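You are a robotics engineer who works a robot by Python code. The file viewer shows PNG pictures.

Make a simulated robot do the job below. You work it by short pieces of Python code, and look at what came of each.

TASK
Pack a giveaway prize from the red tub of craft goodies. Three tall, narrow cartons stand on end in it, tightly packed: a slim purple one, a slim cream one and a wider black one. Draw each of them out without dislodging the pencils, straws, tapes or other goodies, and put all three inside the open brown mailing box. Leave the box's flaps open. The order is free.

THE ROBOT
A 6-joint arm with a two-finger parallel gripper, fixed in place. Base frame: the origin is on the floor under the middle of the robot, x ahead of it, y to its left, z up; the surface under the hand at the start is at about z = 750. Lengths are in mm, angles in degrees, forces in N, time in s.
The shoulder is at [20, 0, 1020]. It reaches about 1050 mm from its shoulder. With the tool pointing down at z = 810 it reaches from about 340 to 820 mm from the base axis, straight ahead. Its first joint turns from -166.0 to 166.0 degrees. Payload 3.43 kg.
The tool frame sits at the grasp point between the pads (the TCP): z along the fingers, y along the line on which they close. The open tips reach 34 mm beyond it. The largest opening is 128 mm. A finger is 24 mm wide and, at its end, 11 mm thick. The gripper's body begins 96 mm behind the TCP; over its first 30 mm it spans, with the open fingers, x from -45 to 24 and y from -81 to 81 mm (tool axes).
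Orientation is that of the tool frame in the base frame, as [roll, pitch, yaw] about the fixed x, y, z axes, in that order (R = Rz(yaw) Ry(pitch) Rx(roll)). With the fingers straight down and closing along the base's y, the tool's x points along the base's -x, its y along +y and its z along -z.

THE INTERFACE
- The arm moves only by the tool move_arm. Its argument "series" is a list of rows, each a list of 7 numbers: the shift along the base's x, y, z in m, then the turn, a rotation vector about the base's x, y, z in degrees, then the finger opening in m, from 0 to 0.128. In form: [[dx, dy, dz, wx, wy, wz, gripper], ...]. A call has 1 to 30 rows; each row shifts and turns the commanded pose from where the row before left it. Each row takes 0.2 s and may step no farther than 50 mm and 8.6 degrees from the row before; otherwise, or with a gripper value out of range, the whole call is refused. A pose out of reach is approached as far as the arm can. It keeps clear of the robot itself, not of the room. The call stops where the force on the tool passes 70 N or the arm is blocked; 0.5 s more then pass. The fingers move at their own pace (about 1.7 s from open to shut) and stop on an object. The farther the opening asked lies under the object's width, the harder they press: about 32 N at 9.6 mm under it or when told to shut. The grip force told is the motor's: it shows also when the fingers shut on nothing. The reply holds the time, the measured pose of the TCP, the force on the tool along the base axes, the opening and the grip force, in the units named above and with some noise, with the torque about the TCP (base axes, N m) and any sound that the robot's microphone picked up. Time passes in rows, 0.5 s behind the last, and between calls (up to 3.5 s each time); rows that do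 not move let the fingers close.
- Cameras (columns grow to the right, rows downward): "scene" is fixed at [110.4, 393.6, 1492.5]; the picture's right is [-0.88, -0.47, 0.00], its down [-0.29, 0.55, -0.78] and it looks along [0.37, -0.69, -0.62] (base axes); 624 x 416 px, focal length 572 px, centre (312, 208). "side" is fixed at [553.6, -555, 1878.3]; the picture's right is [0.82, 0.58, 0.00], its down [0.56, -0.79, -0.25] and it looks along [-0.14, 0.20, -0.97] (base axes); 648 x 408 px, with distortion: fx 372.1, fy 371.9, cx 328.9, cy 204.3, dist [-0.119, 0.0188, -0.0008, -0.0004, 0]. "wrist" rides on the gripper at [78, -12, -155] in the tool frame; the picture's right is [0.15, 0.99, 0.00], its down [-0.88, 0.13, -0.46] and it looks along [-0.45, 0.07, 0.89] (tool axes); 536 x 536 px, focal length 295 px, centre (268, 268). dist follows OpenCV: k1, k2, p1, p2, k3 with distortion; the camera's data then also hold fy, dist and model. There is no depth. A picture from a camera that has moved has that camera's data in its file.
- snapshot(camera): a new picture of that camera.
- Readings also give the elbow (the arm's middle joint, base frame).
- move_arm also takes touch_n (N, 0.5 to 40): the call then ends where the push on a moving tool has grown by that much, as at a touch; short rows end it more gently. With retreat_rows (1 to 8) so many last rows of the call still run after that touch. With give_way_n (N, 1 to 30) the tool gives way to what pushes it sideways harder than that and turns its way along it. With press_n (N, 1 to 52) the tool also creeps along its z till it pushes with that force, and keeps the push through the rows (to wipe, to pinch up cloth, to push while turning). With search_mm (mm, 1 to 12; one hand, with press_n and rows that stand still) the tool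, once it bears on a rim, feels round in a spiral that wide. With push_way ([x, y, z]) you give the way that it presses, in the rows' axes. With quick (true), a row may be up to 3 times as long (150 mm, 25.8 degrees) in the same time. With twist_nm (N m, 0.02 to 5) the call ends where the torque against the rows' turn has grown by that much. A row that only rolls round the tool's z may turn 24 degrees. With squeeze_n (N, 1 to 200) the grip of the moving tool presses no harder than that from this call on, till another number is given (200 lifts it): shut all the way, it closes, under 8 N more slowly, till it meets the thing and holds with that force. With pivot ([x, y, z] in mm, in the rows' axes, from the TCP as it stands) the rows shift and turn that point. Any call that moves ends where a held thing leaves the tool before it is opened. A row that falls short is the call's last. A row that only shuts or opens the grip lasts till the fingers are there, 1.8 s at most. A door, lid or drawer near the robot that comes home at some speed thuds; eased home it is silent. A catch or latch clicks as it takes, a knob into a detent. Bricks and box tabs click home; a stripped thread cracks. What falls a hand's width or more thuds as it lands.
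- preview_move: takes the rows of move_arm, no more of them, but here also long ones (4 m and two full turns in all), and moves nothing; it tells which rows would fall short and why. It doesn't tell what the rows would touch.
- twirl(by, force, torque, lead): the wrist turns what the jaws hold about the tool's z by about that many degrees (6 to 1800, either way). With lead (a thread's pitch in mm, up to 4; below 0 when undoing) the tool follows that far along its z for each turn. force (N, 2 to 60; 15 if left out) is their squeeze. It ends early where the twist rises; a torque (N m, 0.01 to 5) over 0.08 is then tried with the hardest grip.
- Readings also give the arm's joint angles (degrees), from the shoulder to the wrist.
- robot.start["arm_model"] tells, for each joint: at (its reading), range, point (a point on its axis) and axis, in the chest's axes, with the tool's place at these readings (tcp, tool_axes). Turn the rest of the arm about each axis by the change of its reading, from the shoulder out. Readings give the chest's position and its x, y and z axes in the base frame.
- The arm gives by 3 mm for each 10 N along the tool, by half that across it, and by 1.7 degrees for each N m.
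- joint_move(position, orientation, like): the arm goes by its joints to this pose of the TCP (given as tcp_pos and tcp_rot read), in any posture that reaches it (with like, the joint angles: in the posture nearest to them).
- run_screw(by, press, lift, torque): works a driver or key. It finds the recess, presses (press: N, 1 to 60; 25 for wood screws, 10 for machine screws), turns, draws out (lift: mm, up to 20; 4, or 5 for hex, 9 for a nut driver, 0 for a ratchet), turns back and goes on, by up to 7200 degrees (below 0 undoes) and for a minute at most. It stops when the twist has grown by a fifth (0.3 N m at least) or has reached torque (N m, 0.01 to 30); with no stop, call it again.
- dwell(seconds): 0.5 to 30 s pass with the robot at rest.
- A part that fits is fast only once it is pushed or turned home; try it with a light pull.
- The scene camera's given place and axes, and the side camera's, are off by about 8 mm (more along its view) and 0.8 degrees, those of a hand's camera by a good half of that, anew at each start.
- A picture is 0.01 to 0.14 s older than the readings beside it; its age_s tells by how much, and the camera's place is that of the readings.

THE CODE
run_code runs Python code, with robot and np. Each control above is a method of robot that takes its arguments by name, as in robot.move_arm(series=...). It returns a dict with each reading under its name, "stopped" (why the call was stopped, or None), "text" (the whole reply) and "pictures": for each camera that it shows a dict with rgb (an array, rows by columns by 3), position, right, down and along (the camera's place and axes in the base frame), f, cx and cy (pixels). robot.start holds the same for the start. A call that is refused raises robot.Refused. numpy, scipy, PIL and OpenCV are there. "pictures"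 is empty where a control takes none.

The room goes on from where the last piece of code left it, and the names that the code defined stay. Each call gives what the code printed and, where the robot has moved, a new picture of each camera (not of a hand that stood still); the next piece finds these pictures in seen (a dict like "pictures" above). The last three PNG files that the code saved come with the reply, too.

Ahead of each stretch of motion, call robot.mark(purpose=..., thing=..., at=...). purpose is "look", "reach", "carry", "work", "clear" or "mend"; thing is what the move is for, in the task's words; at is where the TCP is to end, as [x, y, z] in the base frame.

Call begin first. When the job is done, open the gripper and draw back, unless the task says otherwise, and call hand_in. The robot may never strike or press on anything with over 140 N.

Request:
begin()

```text
The code runs in /workdir/runs/start0.
time_s: 0.0
tcp_pos: [510.1, -151.5, 1097.6]
tcp_rot: [179.9, 0.0, -180.0]
wrist_force: [-0.2, -0.3, 0.5]
moment: [0.01, 0.0, 0.01]
finger_gap: 127.8
finger_force: 0.1
joint angles: [17.2, 10.5, 0.0, 92.9, 0.0, 76.6, -17.2]
elbow: [131.0, -34.7, 1401.5]
chest position: [0.3, 0.1, 1018.8]
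chest axes: [[1.0, -0.0002, -0.0003], [0.0002, 1.0, 0.0], [0.0003, 0.0, 1.0]]
at 0 s; pictures: scene, wrist, side
```

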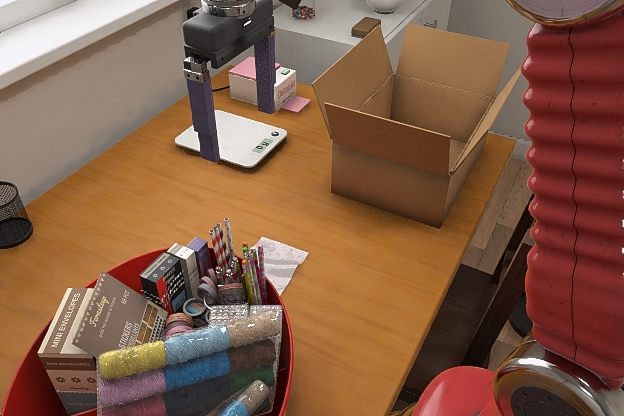

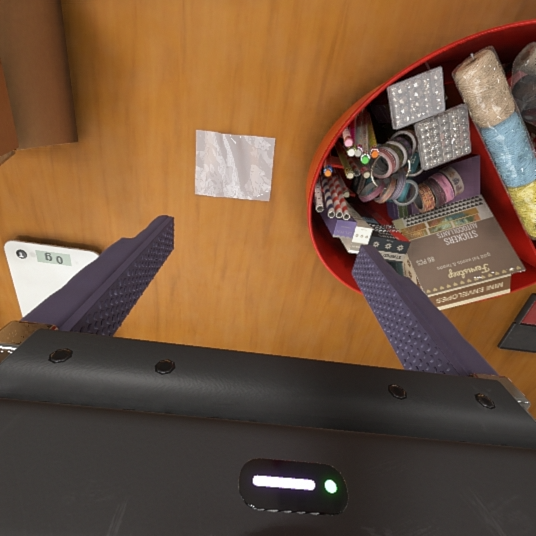

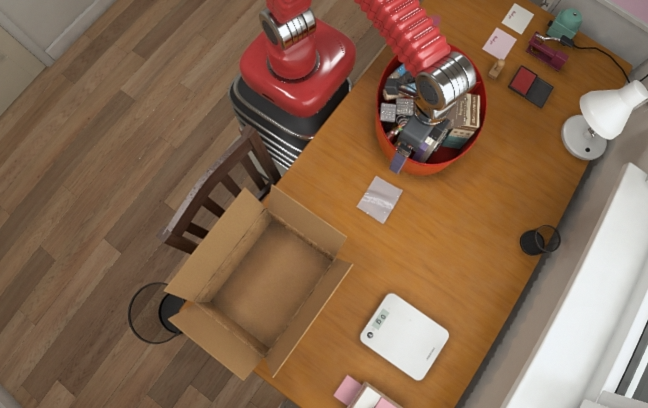

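```python
import numpy as np, cv2
from PIL import Image
print(robot.start.keys())
for k,v in robot.start['pictures'].items():
    print(k, {a:(b if a!='rgb' else b.shape) for a,b in v.items()})
print(robot.start['arm_model'])
P0=robot.start['pictures']
def crop(p,box,s,name):
    im=Image.fromarray(p['rgb'] if isinstance(p,dict) else p).crop(box)
    im=im.resize((int(im.width*s),int(im.height*s)),Image.BICUBIC); im.save(name)
crop(P0['scene'],(110,195,290,345),6,'a.png')
crop(P0['wrist'],(295,110,475,310),5,'b.png')
crop(P0['side'],(340,30,520,210),5,'c.png')
```

```text
dict_keys(['stopped', 'text', 'time_s', 'tcp_pos', 'tcp_rot', 'wrist_force', 'moment', 'finger_gap', 'finger_force', 'joint angles', 'elbow', 'chest position', 'chest axes', 'pictures', 'arm_model'])
scene {'position': array([ 110.4,  393.6, 1492.5]), 'right': array([-0.8825, -0.4703,  0.    ]), 'down': array([-0.294 ,  0.5515, -0.7806]), 'along': array([ 0.3672, -0.6889, -0.625 ]), 'f': 571.5, 'cx': 312.0, 'cy': 208.0, 'age_s': 0.03, 'rgb': (416, 624, 3)}
wrist {'position': array([ 430.5, -164.1, 1253.3]), 'right': array([-1.462e-01,  9.893e-01,  5.000e-04]), 'down': array([0.8811, 0.13  , 0.4547]), 'along': array([ 0.4497,  0.0668, -0.8906]), 'f': 294.6, 'cx': 268.0, 'cy': 268.0, 'age_s': 0.032, 'rgb': (536, 536, 3)}
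side {'position': array([ 553.6, -555. , 1878.3]), 'right': array([0.817 , 0.5766, 0.    ]), 'down': array([ 0.5582, -0.791 , -0.2506]), 'along': array([-0.1445,  0.2047, -0.9681]), 'f': 372.1, 'cx': 328.9, 'cy': 204.3, 'fy': 371.9, 'dist': array([-0.119 ,  0.0188, -0.0008, -0.0004,  0.    ]), 'model': 'radial', 'age_s': 0.031, 'rgb': (408, 648, 3)}
{'at': [17.19, 10.55, 0.0, 92.9, 0.0, 76.56, -17.18], 'range': [[-164.0, 164.0], [-84.0, 118.0], [0.0, 0.0], [2.0, 147.0], [-164.0, 164.0], [-115.0, 115.0], [-172.0, 172.0]], 'point': [[19.7, 0.0, -173.5], [19.7, 0.0, 1.5], [40.6, -6.5, 119.0], [126.9, -33.2, 385.9], [255.2, -72.9, 395.0], [508.9, -151.4, 331.6], [508.9, -151.4, 261.6]], 'axis': [[0.0003, 0.0, -1.0], [0.2956, 0.9553, 0.0001], [0.0, 0.0, 0.0], [0.2956, 0.9553, 0.0001], [0.9292, -0.2875, -0.2322], [0.2955, 0.9553, 0.0], [0.0003, -0.0001, -1.0]], 'slides': [False, False, False, False, False, False, False], 'tcp': [509.0, -151.4, 80.6], 'tool_axes': [[-1.0, 0.0002, -0.0003], [0.0002, 1.0, -0.0001], [0.0003, -0.0001, -1.0]]}
at 0 s; pictures: a.png, b.png, c.png
```

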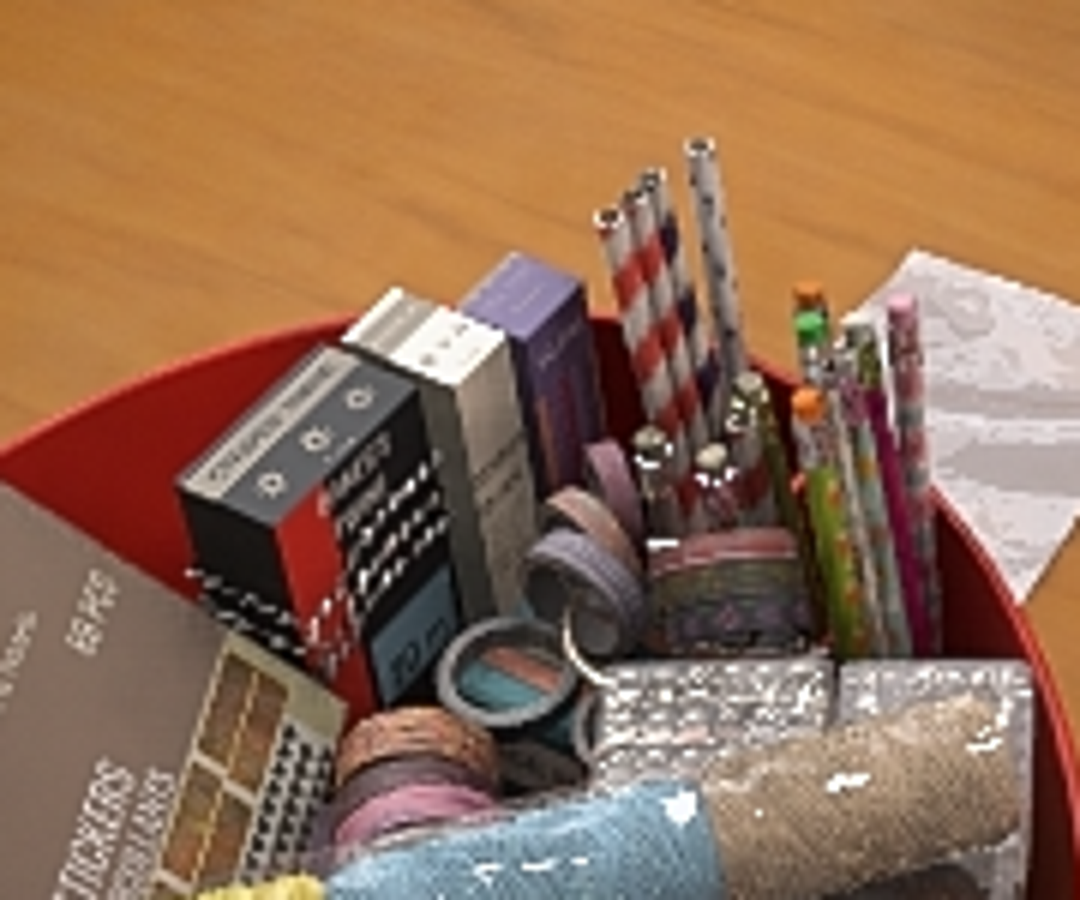

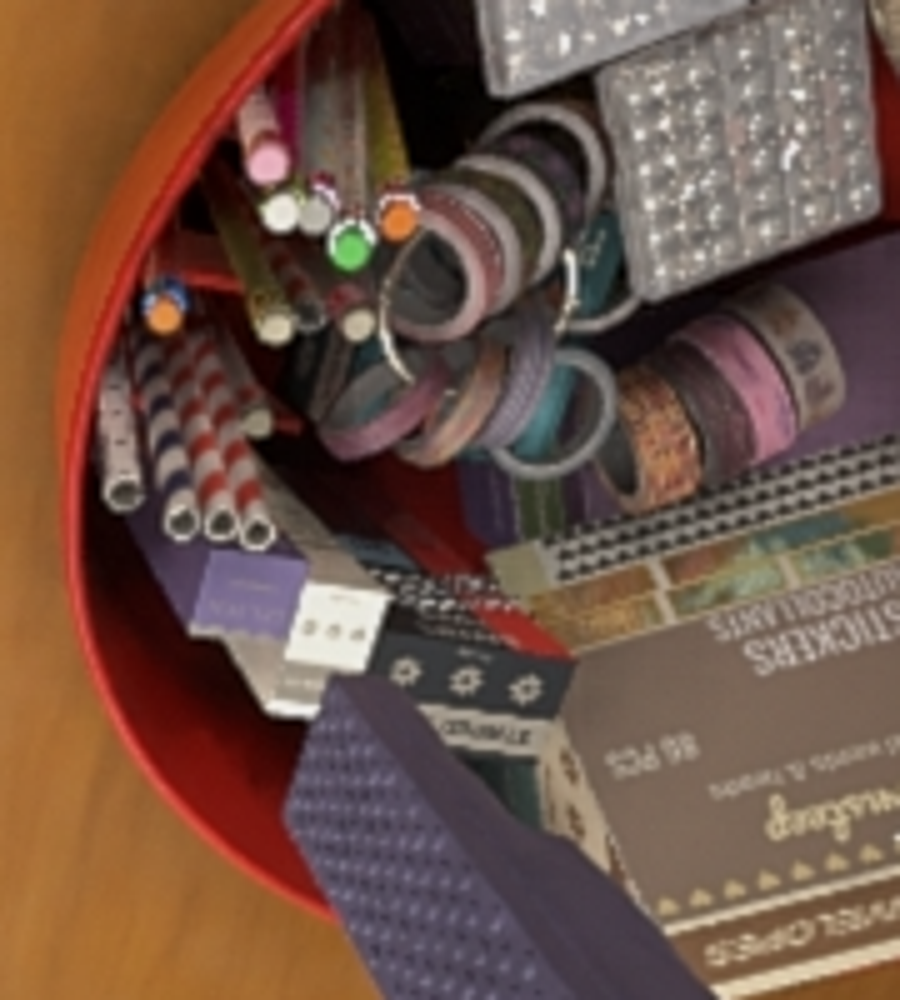

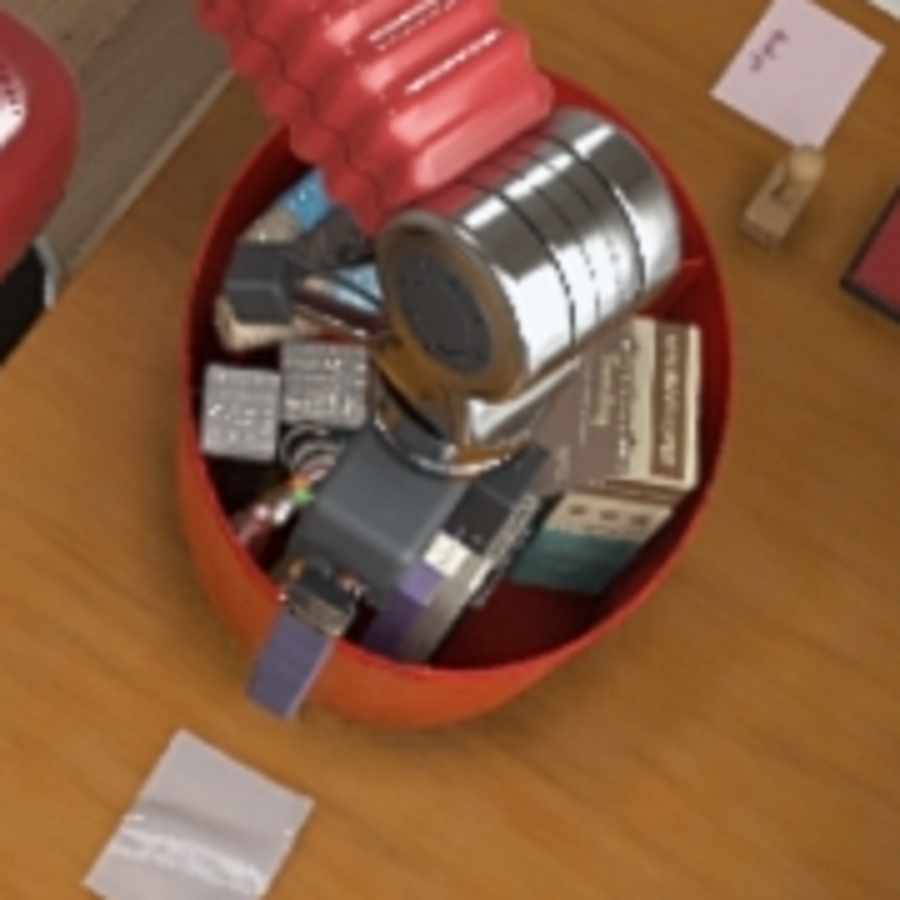

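```python
def ray(p,u,v):
    if 'dist' in p and p.get('dist') is not None:
        K=np.array([[p['f'],0,p['cx']],[0,p.get('fy',p['f']),p['cy']],[0,0,1]])
        x,y=cv2.undistortPoints(np.array([[[u,v]]],float),K,np.array(p['dist'],float))[0,0]
    else:
        x=(u-p['cx'])/p['f']; y=(v-p['cy'])/p['f']
    d=np.array(p['along'])+x*np.array(p['right'])+y*np.array(p['down'])
    return np.array(p['position'],float), d/np.linalg.norm(d)
def proj(p,X):
    X=np.atleast_2d(np.array(X,float)); d=X-np.array(p['position'])
    z=d@p['along']; x=d@p['right']/z; y=d@p['down']/z
    if p.get('dist') is not None:
        k1,k2,p1,p2,k3=p['dist']; r2=x*x+y*y; R=1+k1*r2+k2*r2**2+k3*r2**3
        x,y=x*R+2*p1*x*y+p2*(r2+2*x*x), y*R+p1*(r2+2*y*y)+2*p2*x*y
    return np.c_[p['cx']+p['f']*x,p['cy']+p.get('fy',p['f'])*y]
def onz(p,u,v,z):
    o,d=ray(p,u,v); return o+d*(z-o[2])/d[2]
def tri(*obs):
    A=np.zeros((3,3));b=np.zeros(3);rs=[]
    for p,u,v in obs:
        o,d=ray(p,u,v);M=np.eye(3)-np.outer(d,d);A+=M;b+=M@o;rs.append((o,M))
    X=np.linalg.solve(A,b)
    return X,[float(np.linalg.norm(M@(X-o)).round(1)) for o,M in rs]
from PIL import ImageDraw
def gcrop(p,box,s,name,step=10,pts=None,gamma=1.0):
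    rgb=p['rgb'] if isinstance(p,dict) else p
    rgb=(255*(np.clip(rgb/255.0,0,1))**gamma).astype(np.uint8)
    im=Image.fromarray(rgb).crop(box)
    im=im.resize((int(im.width*s),int(im.height*s)),Image.BICUBIC)
    d=ImageDraw.Draw(im)
    for u in range((box[0]//step+1)*step,box[2],step):
        x=(u-box[0])*s; d.line([(x,0),(x,8)],fill=(0,255,255)); d.text((x+2,8),str(u),fill=(0,255,255))
    for v in range((box[1]//step+1)*step,box[3],step):
        y=(v-box[1])*s; d.line([(0,y),(8,y)],fill=(0,255,255)); d.text((10,y-4),str(v),fill=(0,255,255))
    if pts is not None:
        for u,v in pts:
            x=(u-box[0])*s;y=(v-box[1])*s; d.ellipse([x-2,y-2,x+2,y+2],outline=(0,255,0))
    im.save(name)
np.set_printoptions(precision=1,suppress=True)
def avg(cam,n=6):
    ps=[]
    for i in range(n):
        r=robot.snapshot(camera=cam); ps.append(r['pictures'][cam])
    p=dict(ps[-1]); p['rgb']=np.mean([q['rgb'] for q in ps],0).round().astype(np.uint8)
    for k in ('position','right','down','along'): p[k]=np.mean([q[k] for q in ps],0)
    return p
S0=avg('scene');W0=avg('wrist');D0=avg('side')
gcrop(S0,(130,210,240,320),9,'a.png')
gcrop(W0,(305,185,425,285),9,'b.png')
gcrop(D0,(385,105,465,185),12,'c.png')
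print(robot.snapshot(camera='scene')['text'])
```

```text
taken
at 0 s; pictures: a.png, b.png, c.png
```

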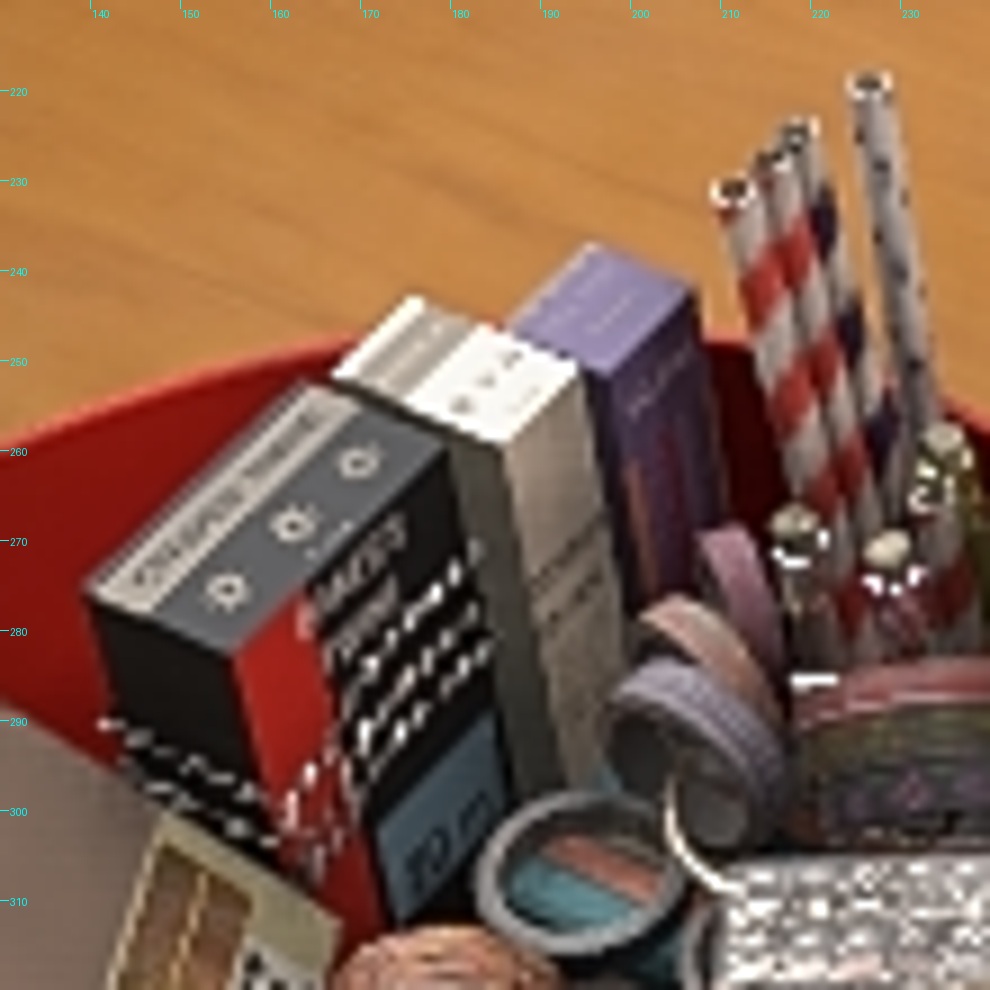

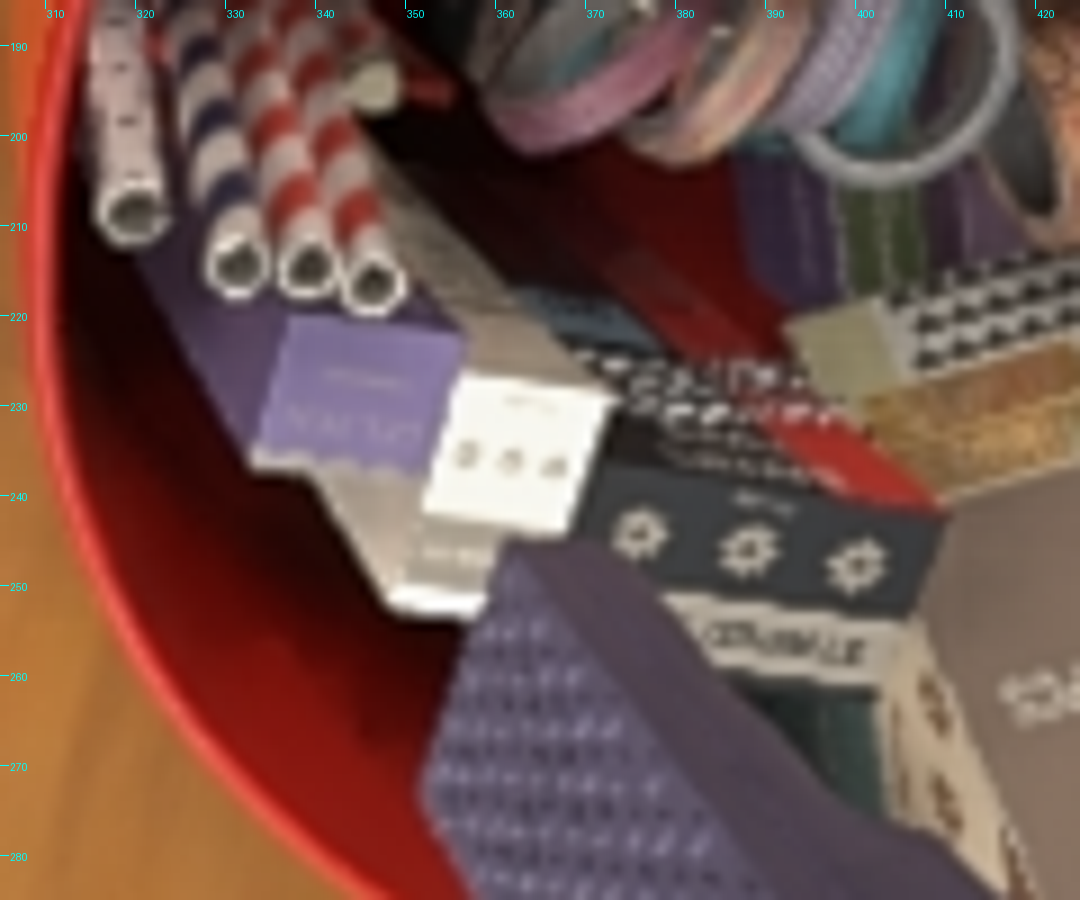

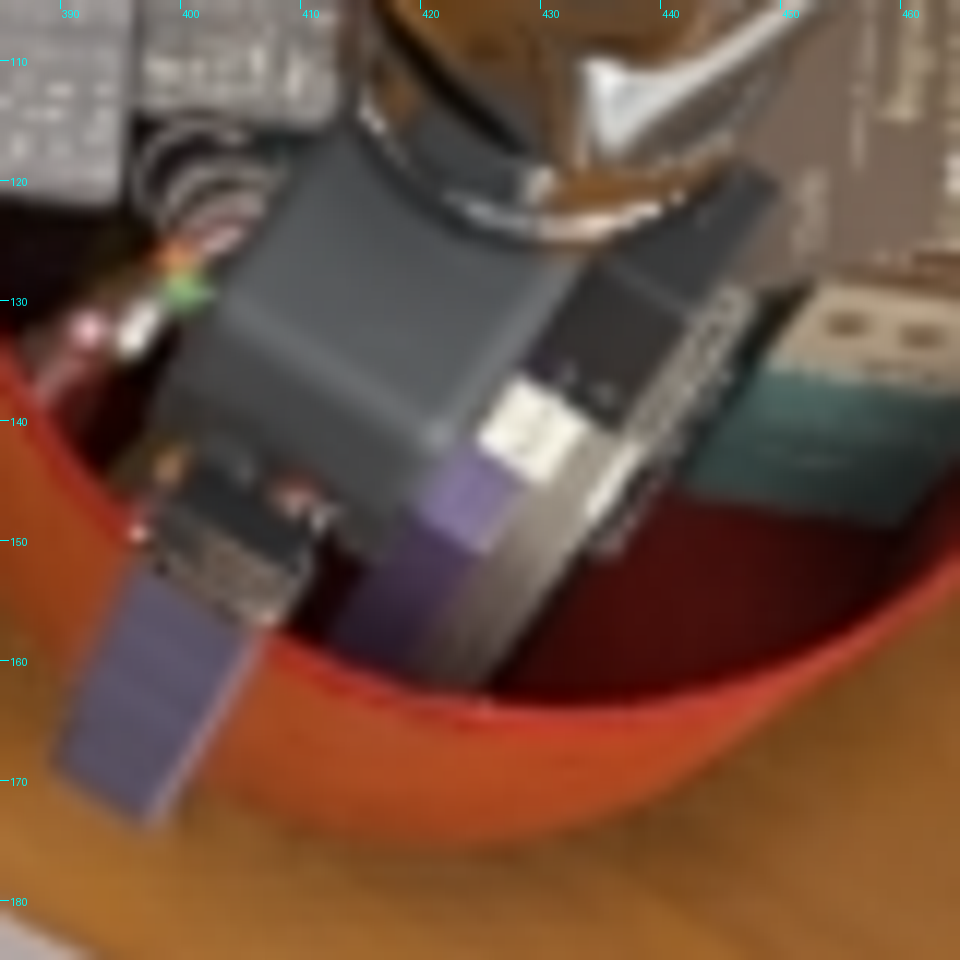

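```python
s=lambda x,y:(S0,130+x/9,210+y/9)
w=lambda x,y:(W0,305+x/9,185+y/9)
d_=lambda x,y:(D0,385+x/12,105+y/12)
for n,o in {'P+x-y':(s(595,242),w(250,465)),'P-x-y':(s(695,290),w(290,315)),'P-x+y':(s(608,375),w(467,337)),
 'C+x-y':(s(412,295),w(385,607)),'C-x-y':(s(580,365),w(457,372)),'C-x+y':(s(503,445),w(615,393)),
 'B-x+y':(s(235,655),w(950,512)),'B+x+y':(s(83,588),w(875,690)),'B-x-y':(s(448,447),w(590,462)),
 'st1':(s(733,190),w(372,283)),'st2':(s(770,158),w(308,267)),'st3':(s(797,135),w(237,263)),'st4':(s(870,85),w(133,211))}.items():
    X,r=tri(*o); print(n,X,r,(proj(D0,X)[0]-[385,105])*12)
gcrop(S0,(300,10,540,240),4,'a.png',step=20)
gcrop(D0,(155,175,365,390),4.5,'c.png',step=20)
```

```text
P+x-y [542.2 -72.8 944.7] [5.3, 5.3] [508.3 515.1]
P-x-y [522.7 -72.4 943.4] [5.1, 5.1] [435.4 470. ]
P-x+y [522.6 -50.1 943.2] [5.4, 5.4] [484.5 397.4]
C+x-y [560.2 -49.9 943. ] [6.2, 6.2] [623.3 485.6]
C-x-y [527.5 -49.8 943.1] [5.7, 5.7] [502.9 408.2]
C-x+y [527.1 -29.8 943. ] [5.6, 5.6] [545.4 342.9]
B-x+y [538.4  20.5 937.2] [5.8, 5.8] [686.7 221.1]
B+x+y [565.8  20.8 937.1] [7.2, 7.2] [786.4 283. ]
B-x-y [537.6 -28.4 939. ] [5.4, 5.4] [582.  370.5]
st1 [510.8 -71.7 969.6] [5.5, 5.5] [419.5 391.2]
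st2 [509.6 -79.6 970.8] [5.3, 5.3] [397.9 412.5]
st3 [510.3 -87.2 969.6] [5.0, 5.0] [381.9 442.3]
st4 [ 505.5 -100.5  972.1] [4.9, 4.9] [335.3 470.8]
at 0 s; pictures: a.png, c.png
```

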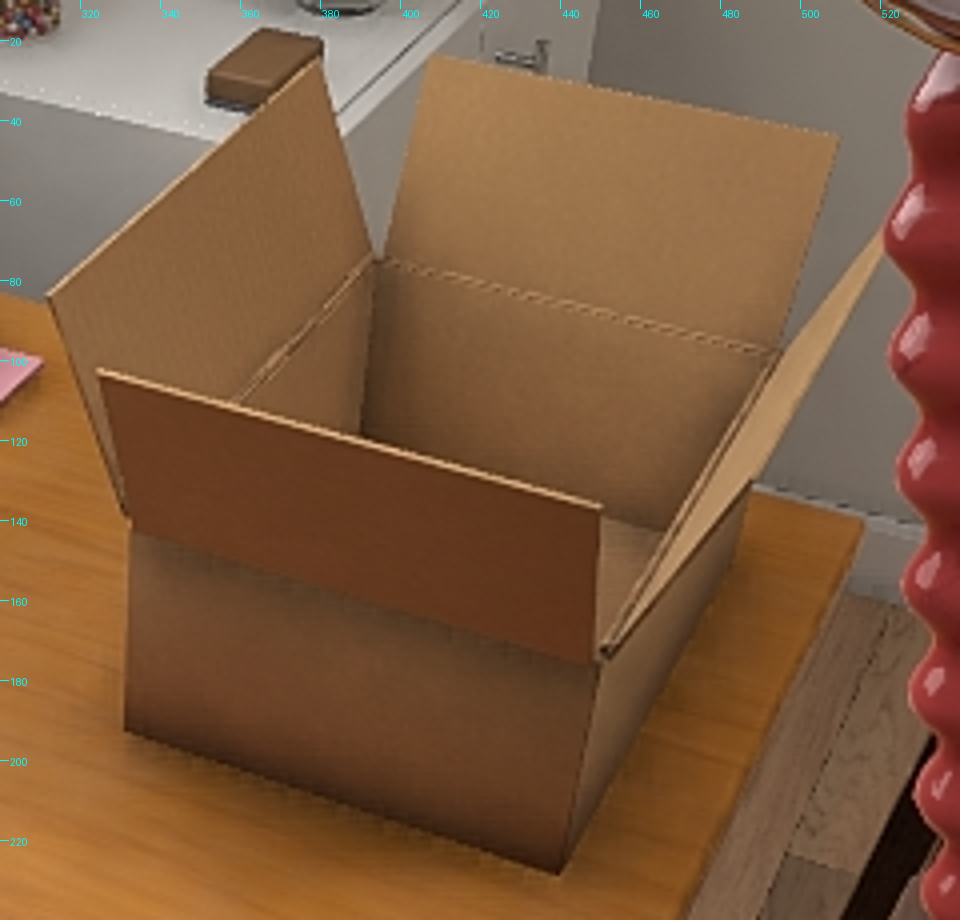

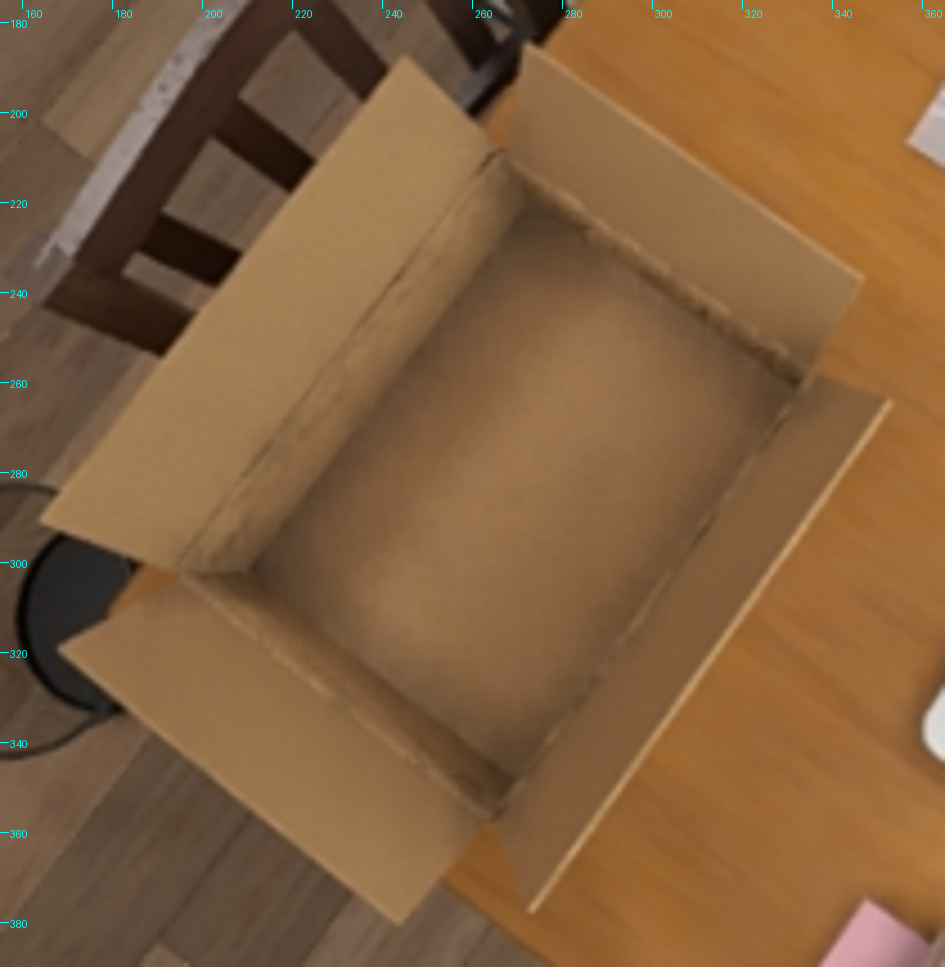

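```python
gcrop(S0,(165,20,325,180),6,'a.png',step=10)
gcrop(W0,(0,100,290,340),3.6,'b.png',step=20)
gcrop(D0,(345,160,465,390),4.5,'c.png',step=10)
```

```text
at 0 s; pictures: a.png, b.png, c.png
```

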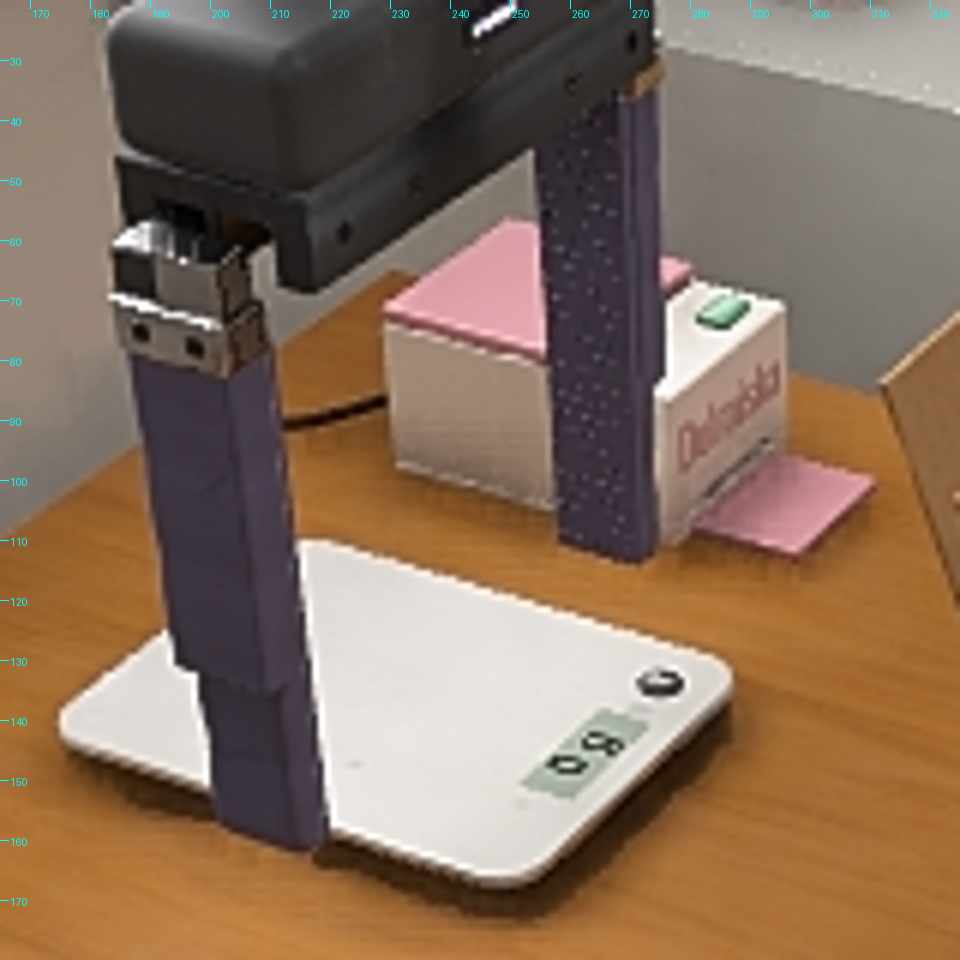

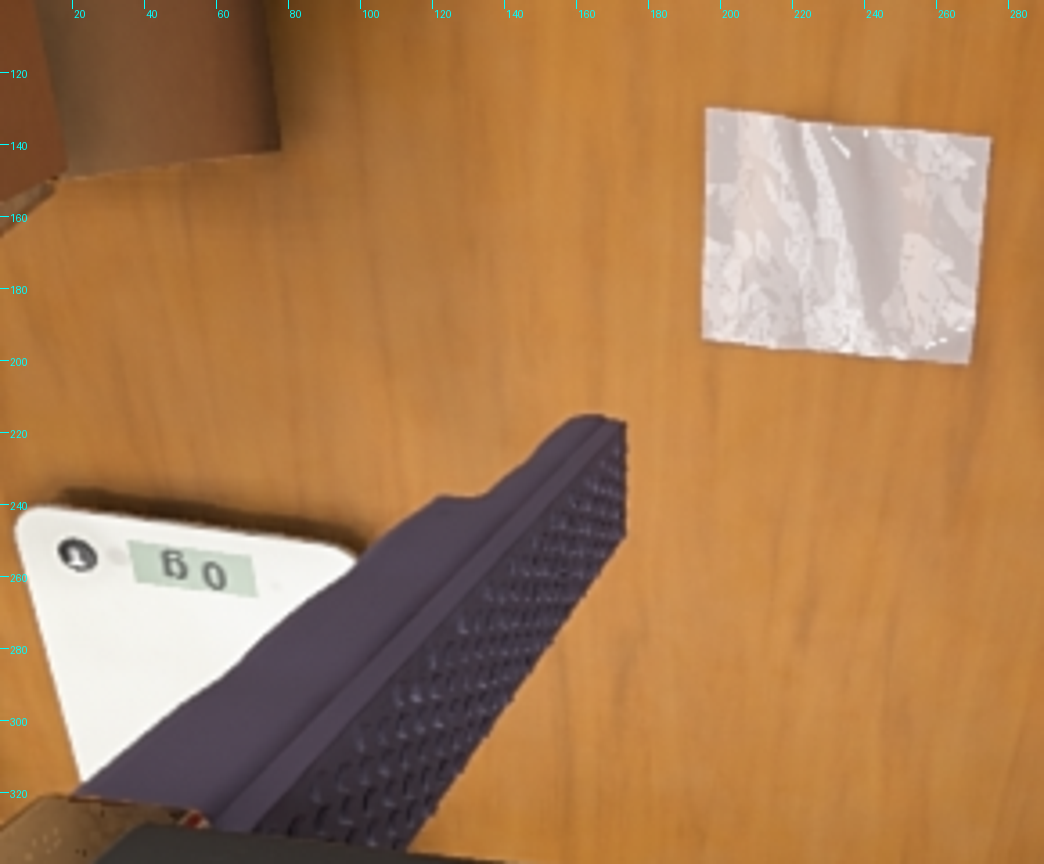

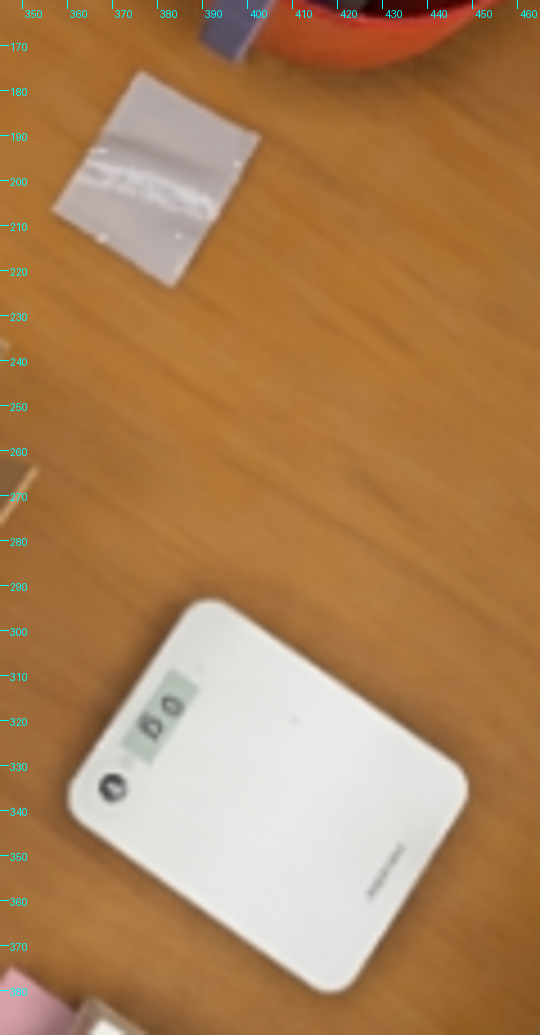

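```python
gcrop(S0,(215,210,325,310),9,'a.png',step=10)
T0=np.array(robot.start['tcp_pos'])
tips=[T0+[sx*12,sy*(64+o),-34] for sx in(-1,1) for sy in (-1,1) for o in (0,11)]
gcrop(W0,(100,180,440,340),3,'b.png',step=20,pts=proj(W0,tips))
gcrop(S0,(175,80,295,180),8,'c.png',step=10,pts=proj(S0,tips))
print(np.c_[tips,proj(W0,tips),proj(S0,tips),proj(D0,tips)])
```

```text
[[ 498.1 -215.5 1063.6  176.5  217.8  273.7  128.7  393.2  163.5]
 [ 498.1 -226.5 1063.6  159.8  215.5  277.5  125.3  390.7  167.2]
 [ 498.1  -87.5 1063.6  362.8  243.9  222.7  173.7  421.2  123.4]
 [ 498.1  -76.5 1063.6  378.1  246.   217.8  178.1  423.5  120.1]
 [ 522.1 -215.5 1063.6  176.3  250.6  259.6  124.8  401.8  169.2]
 [ 522.1 -226.5 1063.6  160.4  248.5  263.6  121.4  399.3  172.8]
 [ 522.1  -87.5 1063.6  353.3  274.   207.7  168.7  429.6  128.7]
 [ 522.1  -76.5 1063.6  367.8  276.   202.6  173.   431.8  125.3]]
at 0 s; pictures: a.png, b.png, c.png
```

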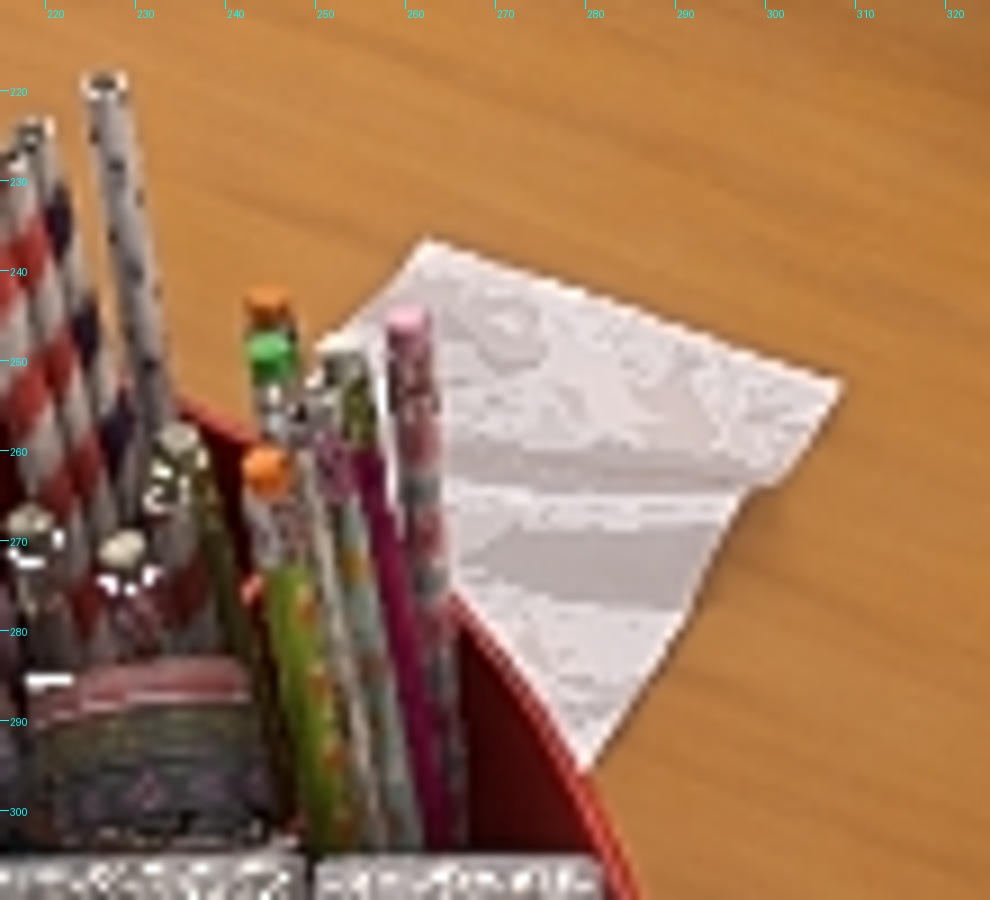

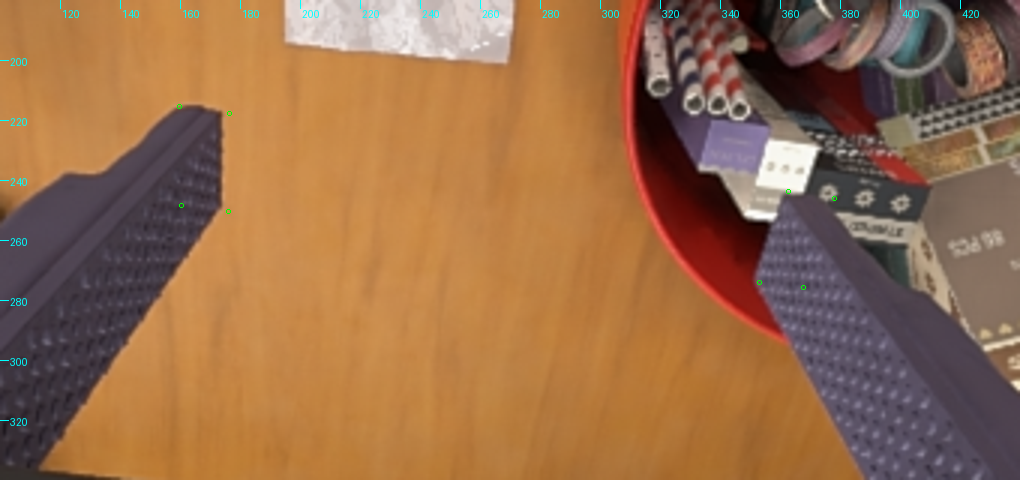

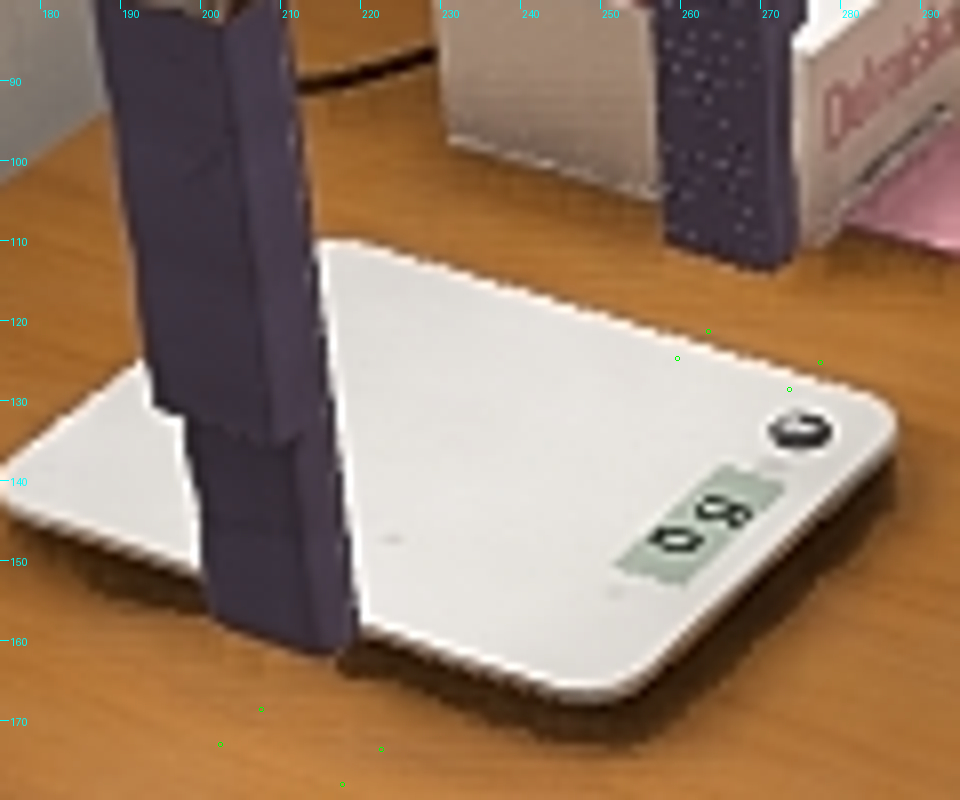

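```python
from scipy.optimize import least_squares
from scipy.spatial.transform import Rotation as Rot
sS=lambda x,y:('S',130+x/9,210+y/9); wW=lambda x,y:('W0',305+x/9,185+y/9); dD=lambda x,y:('D',385+x/12,105+y/12)
s2=lambda x,y:('S',175+x/8,80+y/8); s3=lambda x,y:('S',215+x/9,210+y/9); s4=lambda x,y:('S',300+x/4,10+y/4)
w2=lambda x,y:('W0',x/3.6,100+y/3.6); w3=lambda x,y:('W0',295+x/5,110+y/5)
d2=lambda x,y:('D',345+x/4.5,160+y/4.5); d4=lambda x,y:('D',155+x/4.5,175+y/4.5)
OBS={'P+x-y':[sS(595,242),wW(250,465),dD(485,555)],'P-x-y':[sS(695,290),wW(290,315)],'P-x+y':[sS(608,375),wW(467,337)],
 'C+x-y':[sS(412,295),wW(385,607)],'C-x-y':[sS(580,365),wW(457,372),dD(476,440)],'C-x+y':[sS(503,445),wW(615,393),dD(520,377)],
 'B-x+y':[sS(235,655),wW(950,512)],'B-x-y':[sS(448,447),wW(590,462)],
 'st1':[sS(733,190),wW(372,283)],'st2':[sS(770,158),wW(308,267)],'st3':[sS(797,135),wW(237,263)],'st4':[sS(870,85),wW(133,211)],
 'btn':[s2(800,430),w2(77,554),d2(112,788)],'zero':[s2(676,540),w2(215,577),d2(173,706)],
 'shA':[w2(707,107),s3(845,383),d2(52,209)],'shB':[w2(702,339),s3(428,236),d2(173,288)],'shC':[w2(969,364),d2(261,136)],'shD':[w2(991,138),d2(140,70)],
 'boxb+x+y':[w2(281,151),s4(124,730)],
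 'f+y+x':[s4(98,371),d4(864,279)],'f+y-x':[s4(601,507),d4(527,43)],'f+x+y':[s4(48,296),d4(891,401)],'f+x-y':[s4(318,58),d4(531,912)],
 'f-y+x':[s4(429,55),d4(400,925)],'f-y-x':[s4(839,136),d4(58,650)],'f-x+y':[s4(752,482),d4(405,55)],
 'r+x-y':[s4(378,260),d4(492,820)],'r-x-y':[s4(778,354),d4(180,573)],'r-x+y':[s4(603,657),d4(499,150)],
 'green':[s3(270,349),w3(350,250),dD(185,292)],'pink':[s3(408,318),w3(267,165),dD(88,328)],'or1':[s3(266,463),w3(399,222)],'or2':[s3(268,298),w3(164,317)]}
FIX=[([498.1,-215.5,1063.6],('W0',174,217.5)),([522.1,-215.5,1063.6],('W0',174,249.5)),([498.1,-87.5,1063.6],('W0',361,244.5)),([522.1,-87.5,1063.6],('W0',351.6,273.5)),
 ([522.1,-215.5,1063.6],('S',258.1,110.4)),([498.1,-215.5,1063.6],('S',271.8,114.2)),([522.1,-76.5,1063.6],('S',201.2,157.8)),([498.1,-76.5,1063.6],('S',215.8,162.6)),
 ([498.1,-226.5,1063.6],('D',389.3,169.2)),([522.1,-226.5,1063.6],('D',397.9,174.2))]
CAMS={'S':S0,'D':D0,'W0':W0}
def corr(p,c):
    q=dict(p); A=np.array([p['right'],p['down'],p['along']]).T
    U,_,Vt=np.linalg.svd(A);A=U@Vt
    q['position']=np.array(p['position'])+A@c[:3]
    B=A@Rot.from_rotvec(np.radians(c[3:6])).as_matrix()
    q['right'],q['down'],q['along']=B.T
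    return q
def bundle():
    names=list(OBS)
    X0=np.array([tri(*[(CAMS[c],u,v) for c,u,v in OBS[n]])[0] for n in names])
    def cams(x): return {k:corr(p,x[{'S':0,'D':6,'W':12}[k[0]]:][:6]) for k,p in CAMS.items()}
    def res(x):
        C=cams(x);X=x[18:].reshape(-1,3);r=[]
        for n,Xi in zip(names,X):
            for c,u,v in OBS[n]: r+=list((proj(C[c],Xi)[0]-[u,v])/0.5)
            if n.startswith('boxb'): r.append((Xi[2]-750)/3)
            if n.startswith('sh'): r.append((Xi[2]-752)/5)
        for Xf,(c,u,v) in FIX: r+=list((proj(C[c],Xf)[0]-[u,v])/0.9)
        r+=list(x[:18]/np.array([6,6,10,.7,.7,.7]*2+[3,3,5,.4,.4,.4]))
        return np.array(r)
    sol=least_squares(res,np.r_[np.zeros(18),X0.ravel()],loss='soft_l1',f_scale=2)
    return sol.x[:18].reshape(3,6),dict(zip(names,sol.x[18:].reshape(-1,3))),cams(sol.x)
CC,PT,C=bundle()
print(np.round(CC,2).tolist())
for n,X in PT.items(): print(n,X,[ (proj(C[c],X)[0]-[u,v]).round(1).tolist() for c,u,v in OBS[n]])
for Xf,(c,u,v) in FIX: print(c,proj(C[c],Xf)[0]-[u,v])
for n,xy in {'B+x+y':(83,588),'B+x-y':(305,380)}.items(): print(n,onz(C['S'],*sS(*xy)[1:],PT['B-x+y'][2]))
for n,xy in {'C+x+y':(330,373),'P+x+y':(505,328)}.items(): print(n,onz(C['S'],*sS(*xy)[1:],PT['C-x+y'][2]))
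print(onz(C['S'],*s4(560,875)[1:],750))
```

```text
[[-0.54, 5.0, -7.21, -1.14, 0.31, -0.23], [-0.65, -3.74, -2.71, -0.06, 0.28, -0.08], [0.22, 0.34, 0.63, 0.03, 0.32, -0.11]]
P+x-y [544.5 -66.4 921. ] [[-0.4, -0.1], [-0.0, -0.2], [-0.2, 0.0]]
P-x-y [524.1 -66.  919.6] [[-0.2, -0.1], [-0.0, -0.1]]
P-x+y [523.5 -42.5 920.7] [[0.1, 0.0], [0.0, 0.0]]
C+x-y [562.5 -42.6 920.5] [[0.1, 0.0], [0.0, 0.1]]
C-x-y [528.4 -42.3 920.7] [[0.3, 0.1], [0.1, 0.2], [0.1, 0.1]]
C-x+y [527.8 -21.4 921.4] [[0.1, 0.1], [-0.1, 0.1], [0.0, -0.3]]
B-x+y [538.5  30.7 917.7] [[0.1, 0.0], [0.0, 0.1]]
B-x-y [538.6 -20.  917.4] [[-0.2, -0.1], [-0.0, -0.2]]
st1 [511.5 -65.2 947.2] [[0.4, 0.1], [0.1, 0.3]]
st2 [510.5 -73.5 947.9] [[0.2, 0.1], [0.0, 0.2]]
st3 [511.5 -81.6 946.2] [[0.0, 0.0], [0.0, 0.0]]
st4 [506.8 -95.6 948. ] [[0.1, 0.0], [0.0, 0.1]]
btn [ 711.6 -564.9  770.1] [[0.3, 0.0], [0.0, 0.1], [0.1, 0.0]]
zero [ 714.9 -500.2  768.9] [[-0.1, -0.1], [0.0, -0.0], [-0.1, 0.0]]
shA [ 463.2 -267.7  753.4] [[-0.0, -0.1], [-0.1, 0.0], [0.0, 0.0]]
shB [ 562.7 -266.1  752.4] [[0.0, -0.0], [-0.1, -0.0], [-0.1, 0.1]]
shC [ 554.6 -140.4  756.5] [[0.2, -0.0], [-0.1, 0.4]]
shD [ 457.1 -146.   751.7] [[-0.0, -0.0], [0.1, -0.0]]
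boxb+x+y [ 508.7 -450.8  750.5] [[-0.0, -0.0], [-0.1, 0.1]]
f+y+x [ 505.4 -403.7  987.3] [[-0.0, -0.0], [-0.0, -0.0]]
f+y-x [ 275.2 -402.9  987.4] [[-0.1, 0.0], [-0.2, -0.1]]
f+x+y [ 554.8 -449.8  990.5] [[0.1, 0.0], [0.1, 0.0]]
f+x-y [ 553.3 -767.6  991.7] [[-0.1, 0.0], [-0.1, -0.0]]
f-y+x [ 503.8 -813.2  986.9] [[0.1, -0.0], [0.1, 0.0]]
f-y-x [ 273.8 -812.7  988. ] [[0.0, -0.0], [0.0, 0.0]]
f-x+y [ 225.  -448.1  989.4] [[0.2, -0.0], [0.2, 0.1]]
r+x-y [ 505.3 -766.6  880.8] [[-0.1, 0.0], [-0.1, -0.0]]
r-x-y [ 271.9 -764.5  882.4] [[-0.1, 0.0], [-0.1, -0.0]]
r-x+y [ 271.3 -449.9  882.4] [[0.0, -0.0], [0.1, 0.0]]
green [453.4 -61.2 942.6] [[-0.0, 0.0], [-0.1, 0.0], [-0.0, -0.3]]
pink [440.7 -80.7 938.6] [[0.0, -0.0], [0.0, -0.1], [0.3, 0.1]]
or1 [447.3 -49.1 931.5] [[-0.1, -0.0], [-0.0, -0.1]]
or2 [474.3 -89.8 920.3] [[-0.1, -0.0], [-0.0, -0.1]]
W0 [ 0.2 -0.4]
W0 [-0.1  0.5]
W0 [ 0.  -0.8]
W0 [-0.2  0.4]
S [-0.6 -0.3]
S [-0.3 -0.1]
S [-0.3 -0.2]
S [0.2 0. ]
D [-0.4 -0.6]
D [-0.4 -0. ]
B+x+y [568.   30.9 917.7]
B+x-y [567.4 -21.  917.7]
C+x+y [562.1 -21.4 921.4]
P+x+y [544.  -42.9 921.4]
[ 271.1 -450.8  750. ]
at 0 s; pictures: none, as the robot has not moved
```

```python
gcrop(S0,(0,236,200,416),5.5,'a.png',step=10,gamma=0.8)
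gcrop(W0,(376,150,536,320),6,'b.png',step=10,gamma=0.8)
gcrop(D0,(410,70,500,170),10,'c.png',step=10,gamma=0.8)
```

```text
at 0 s; pictures: a.png, b.png, c.png
```

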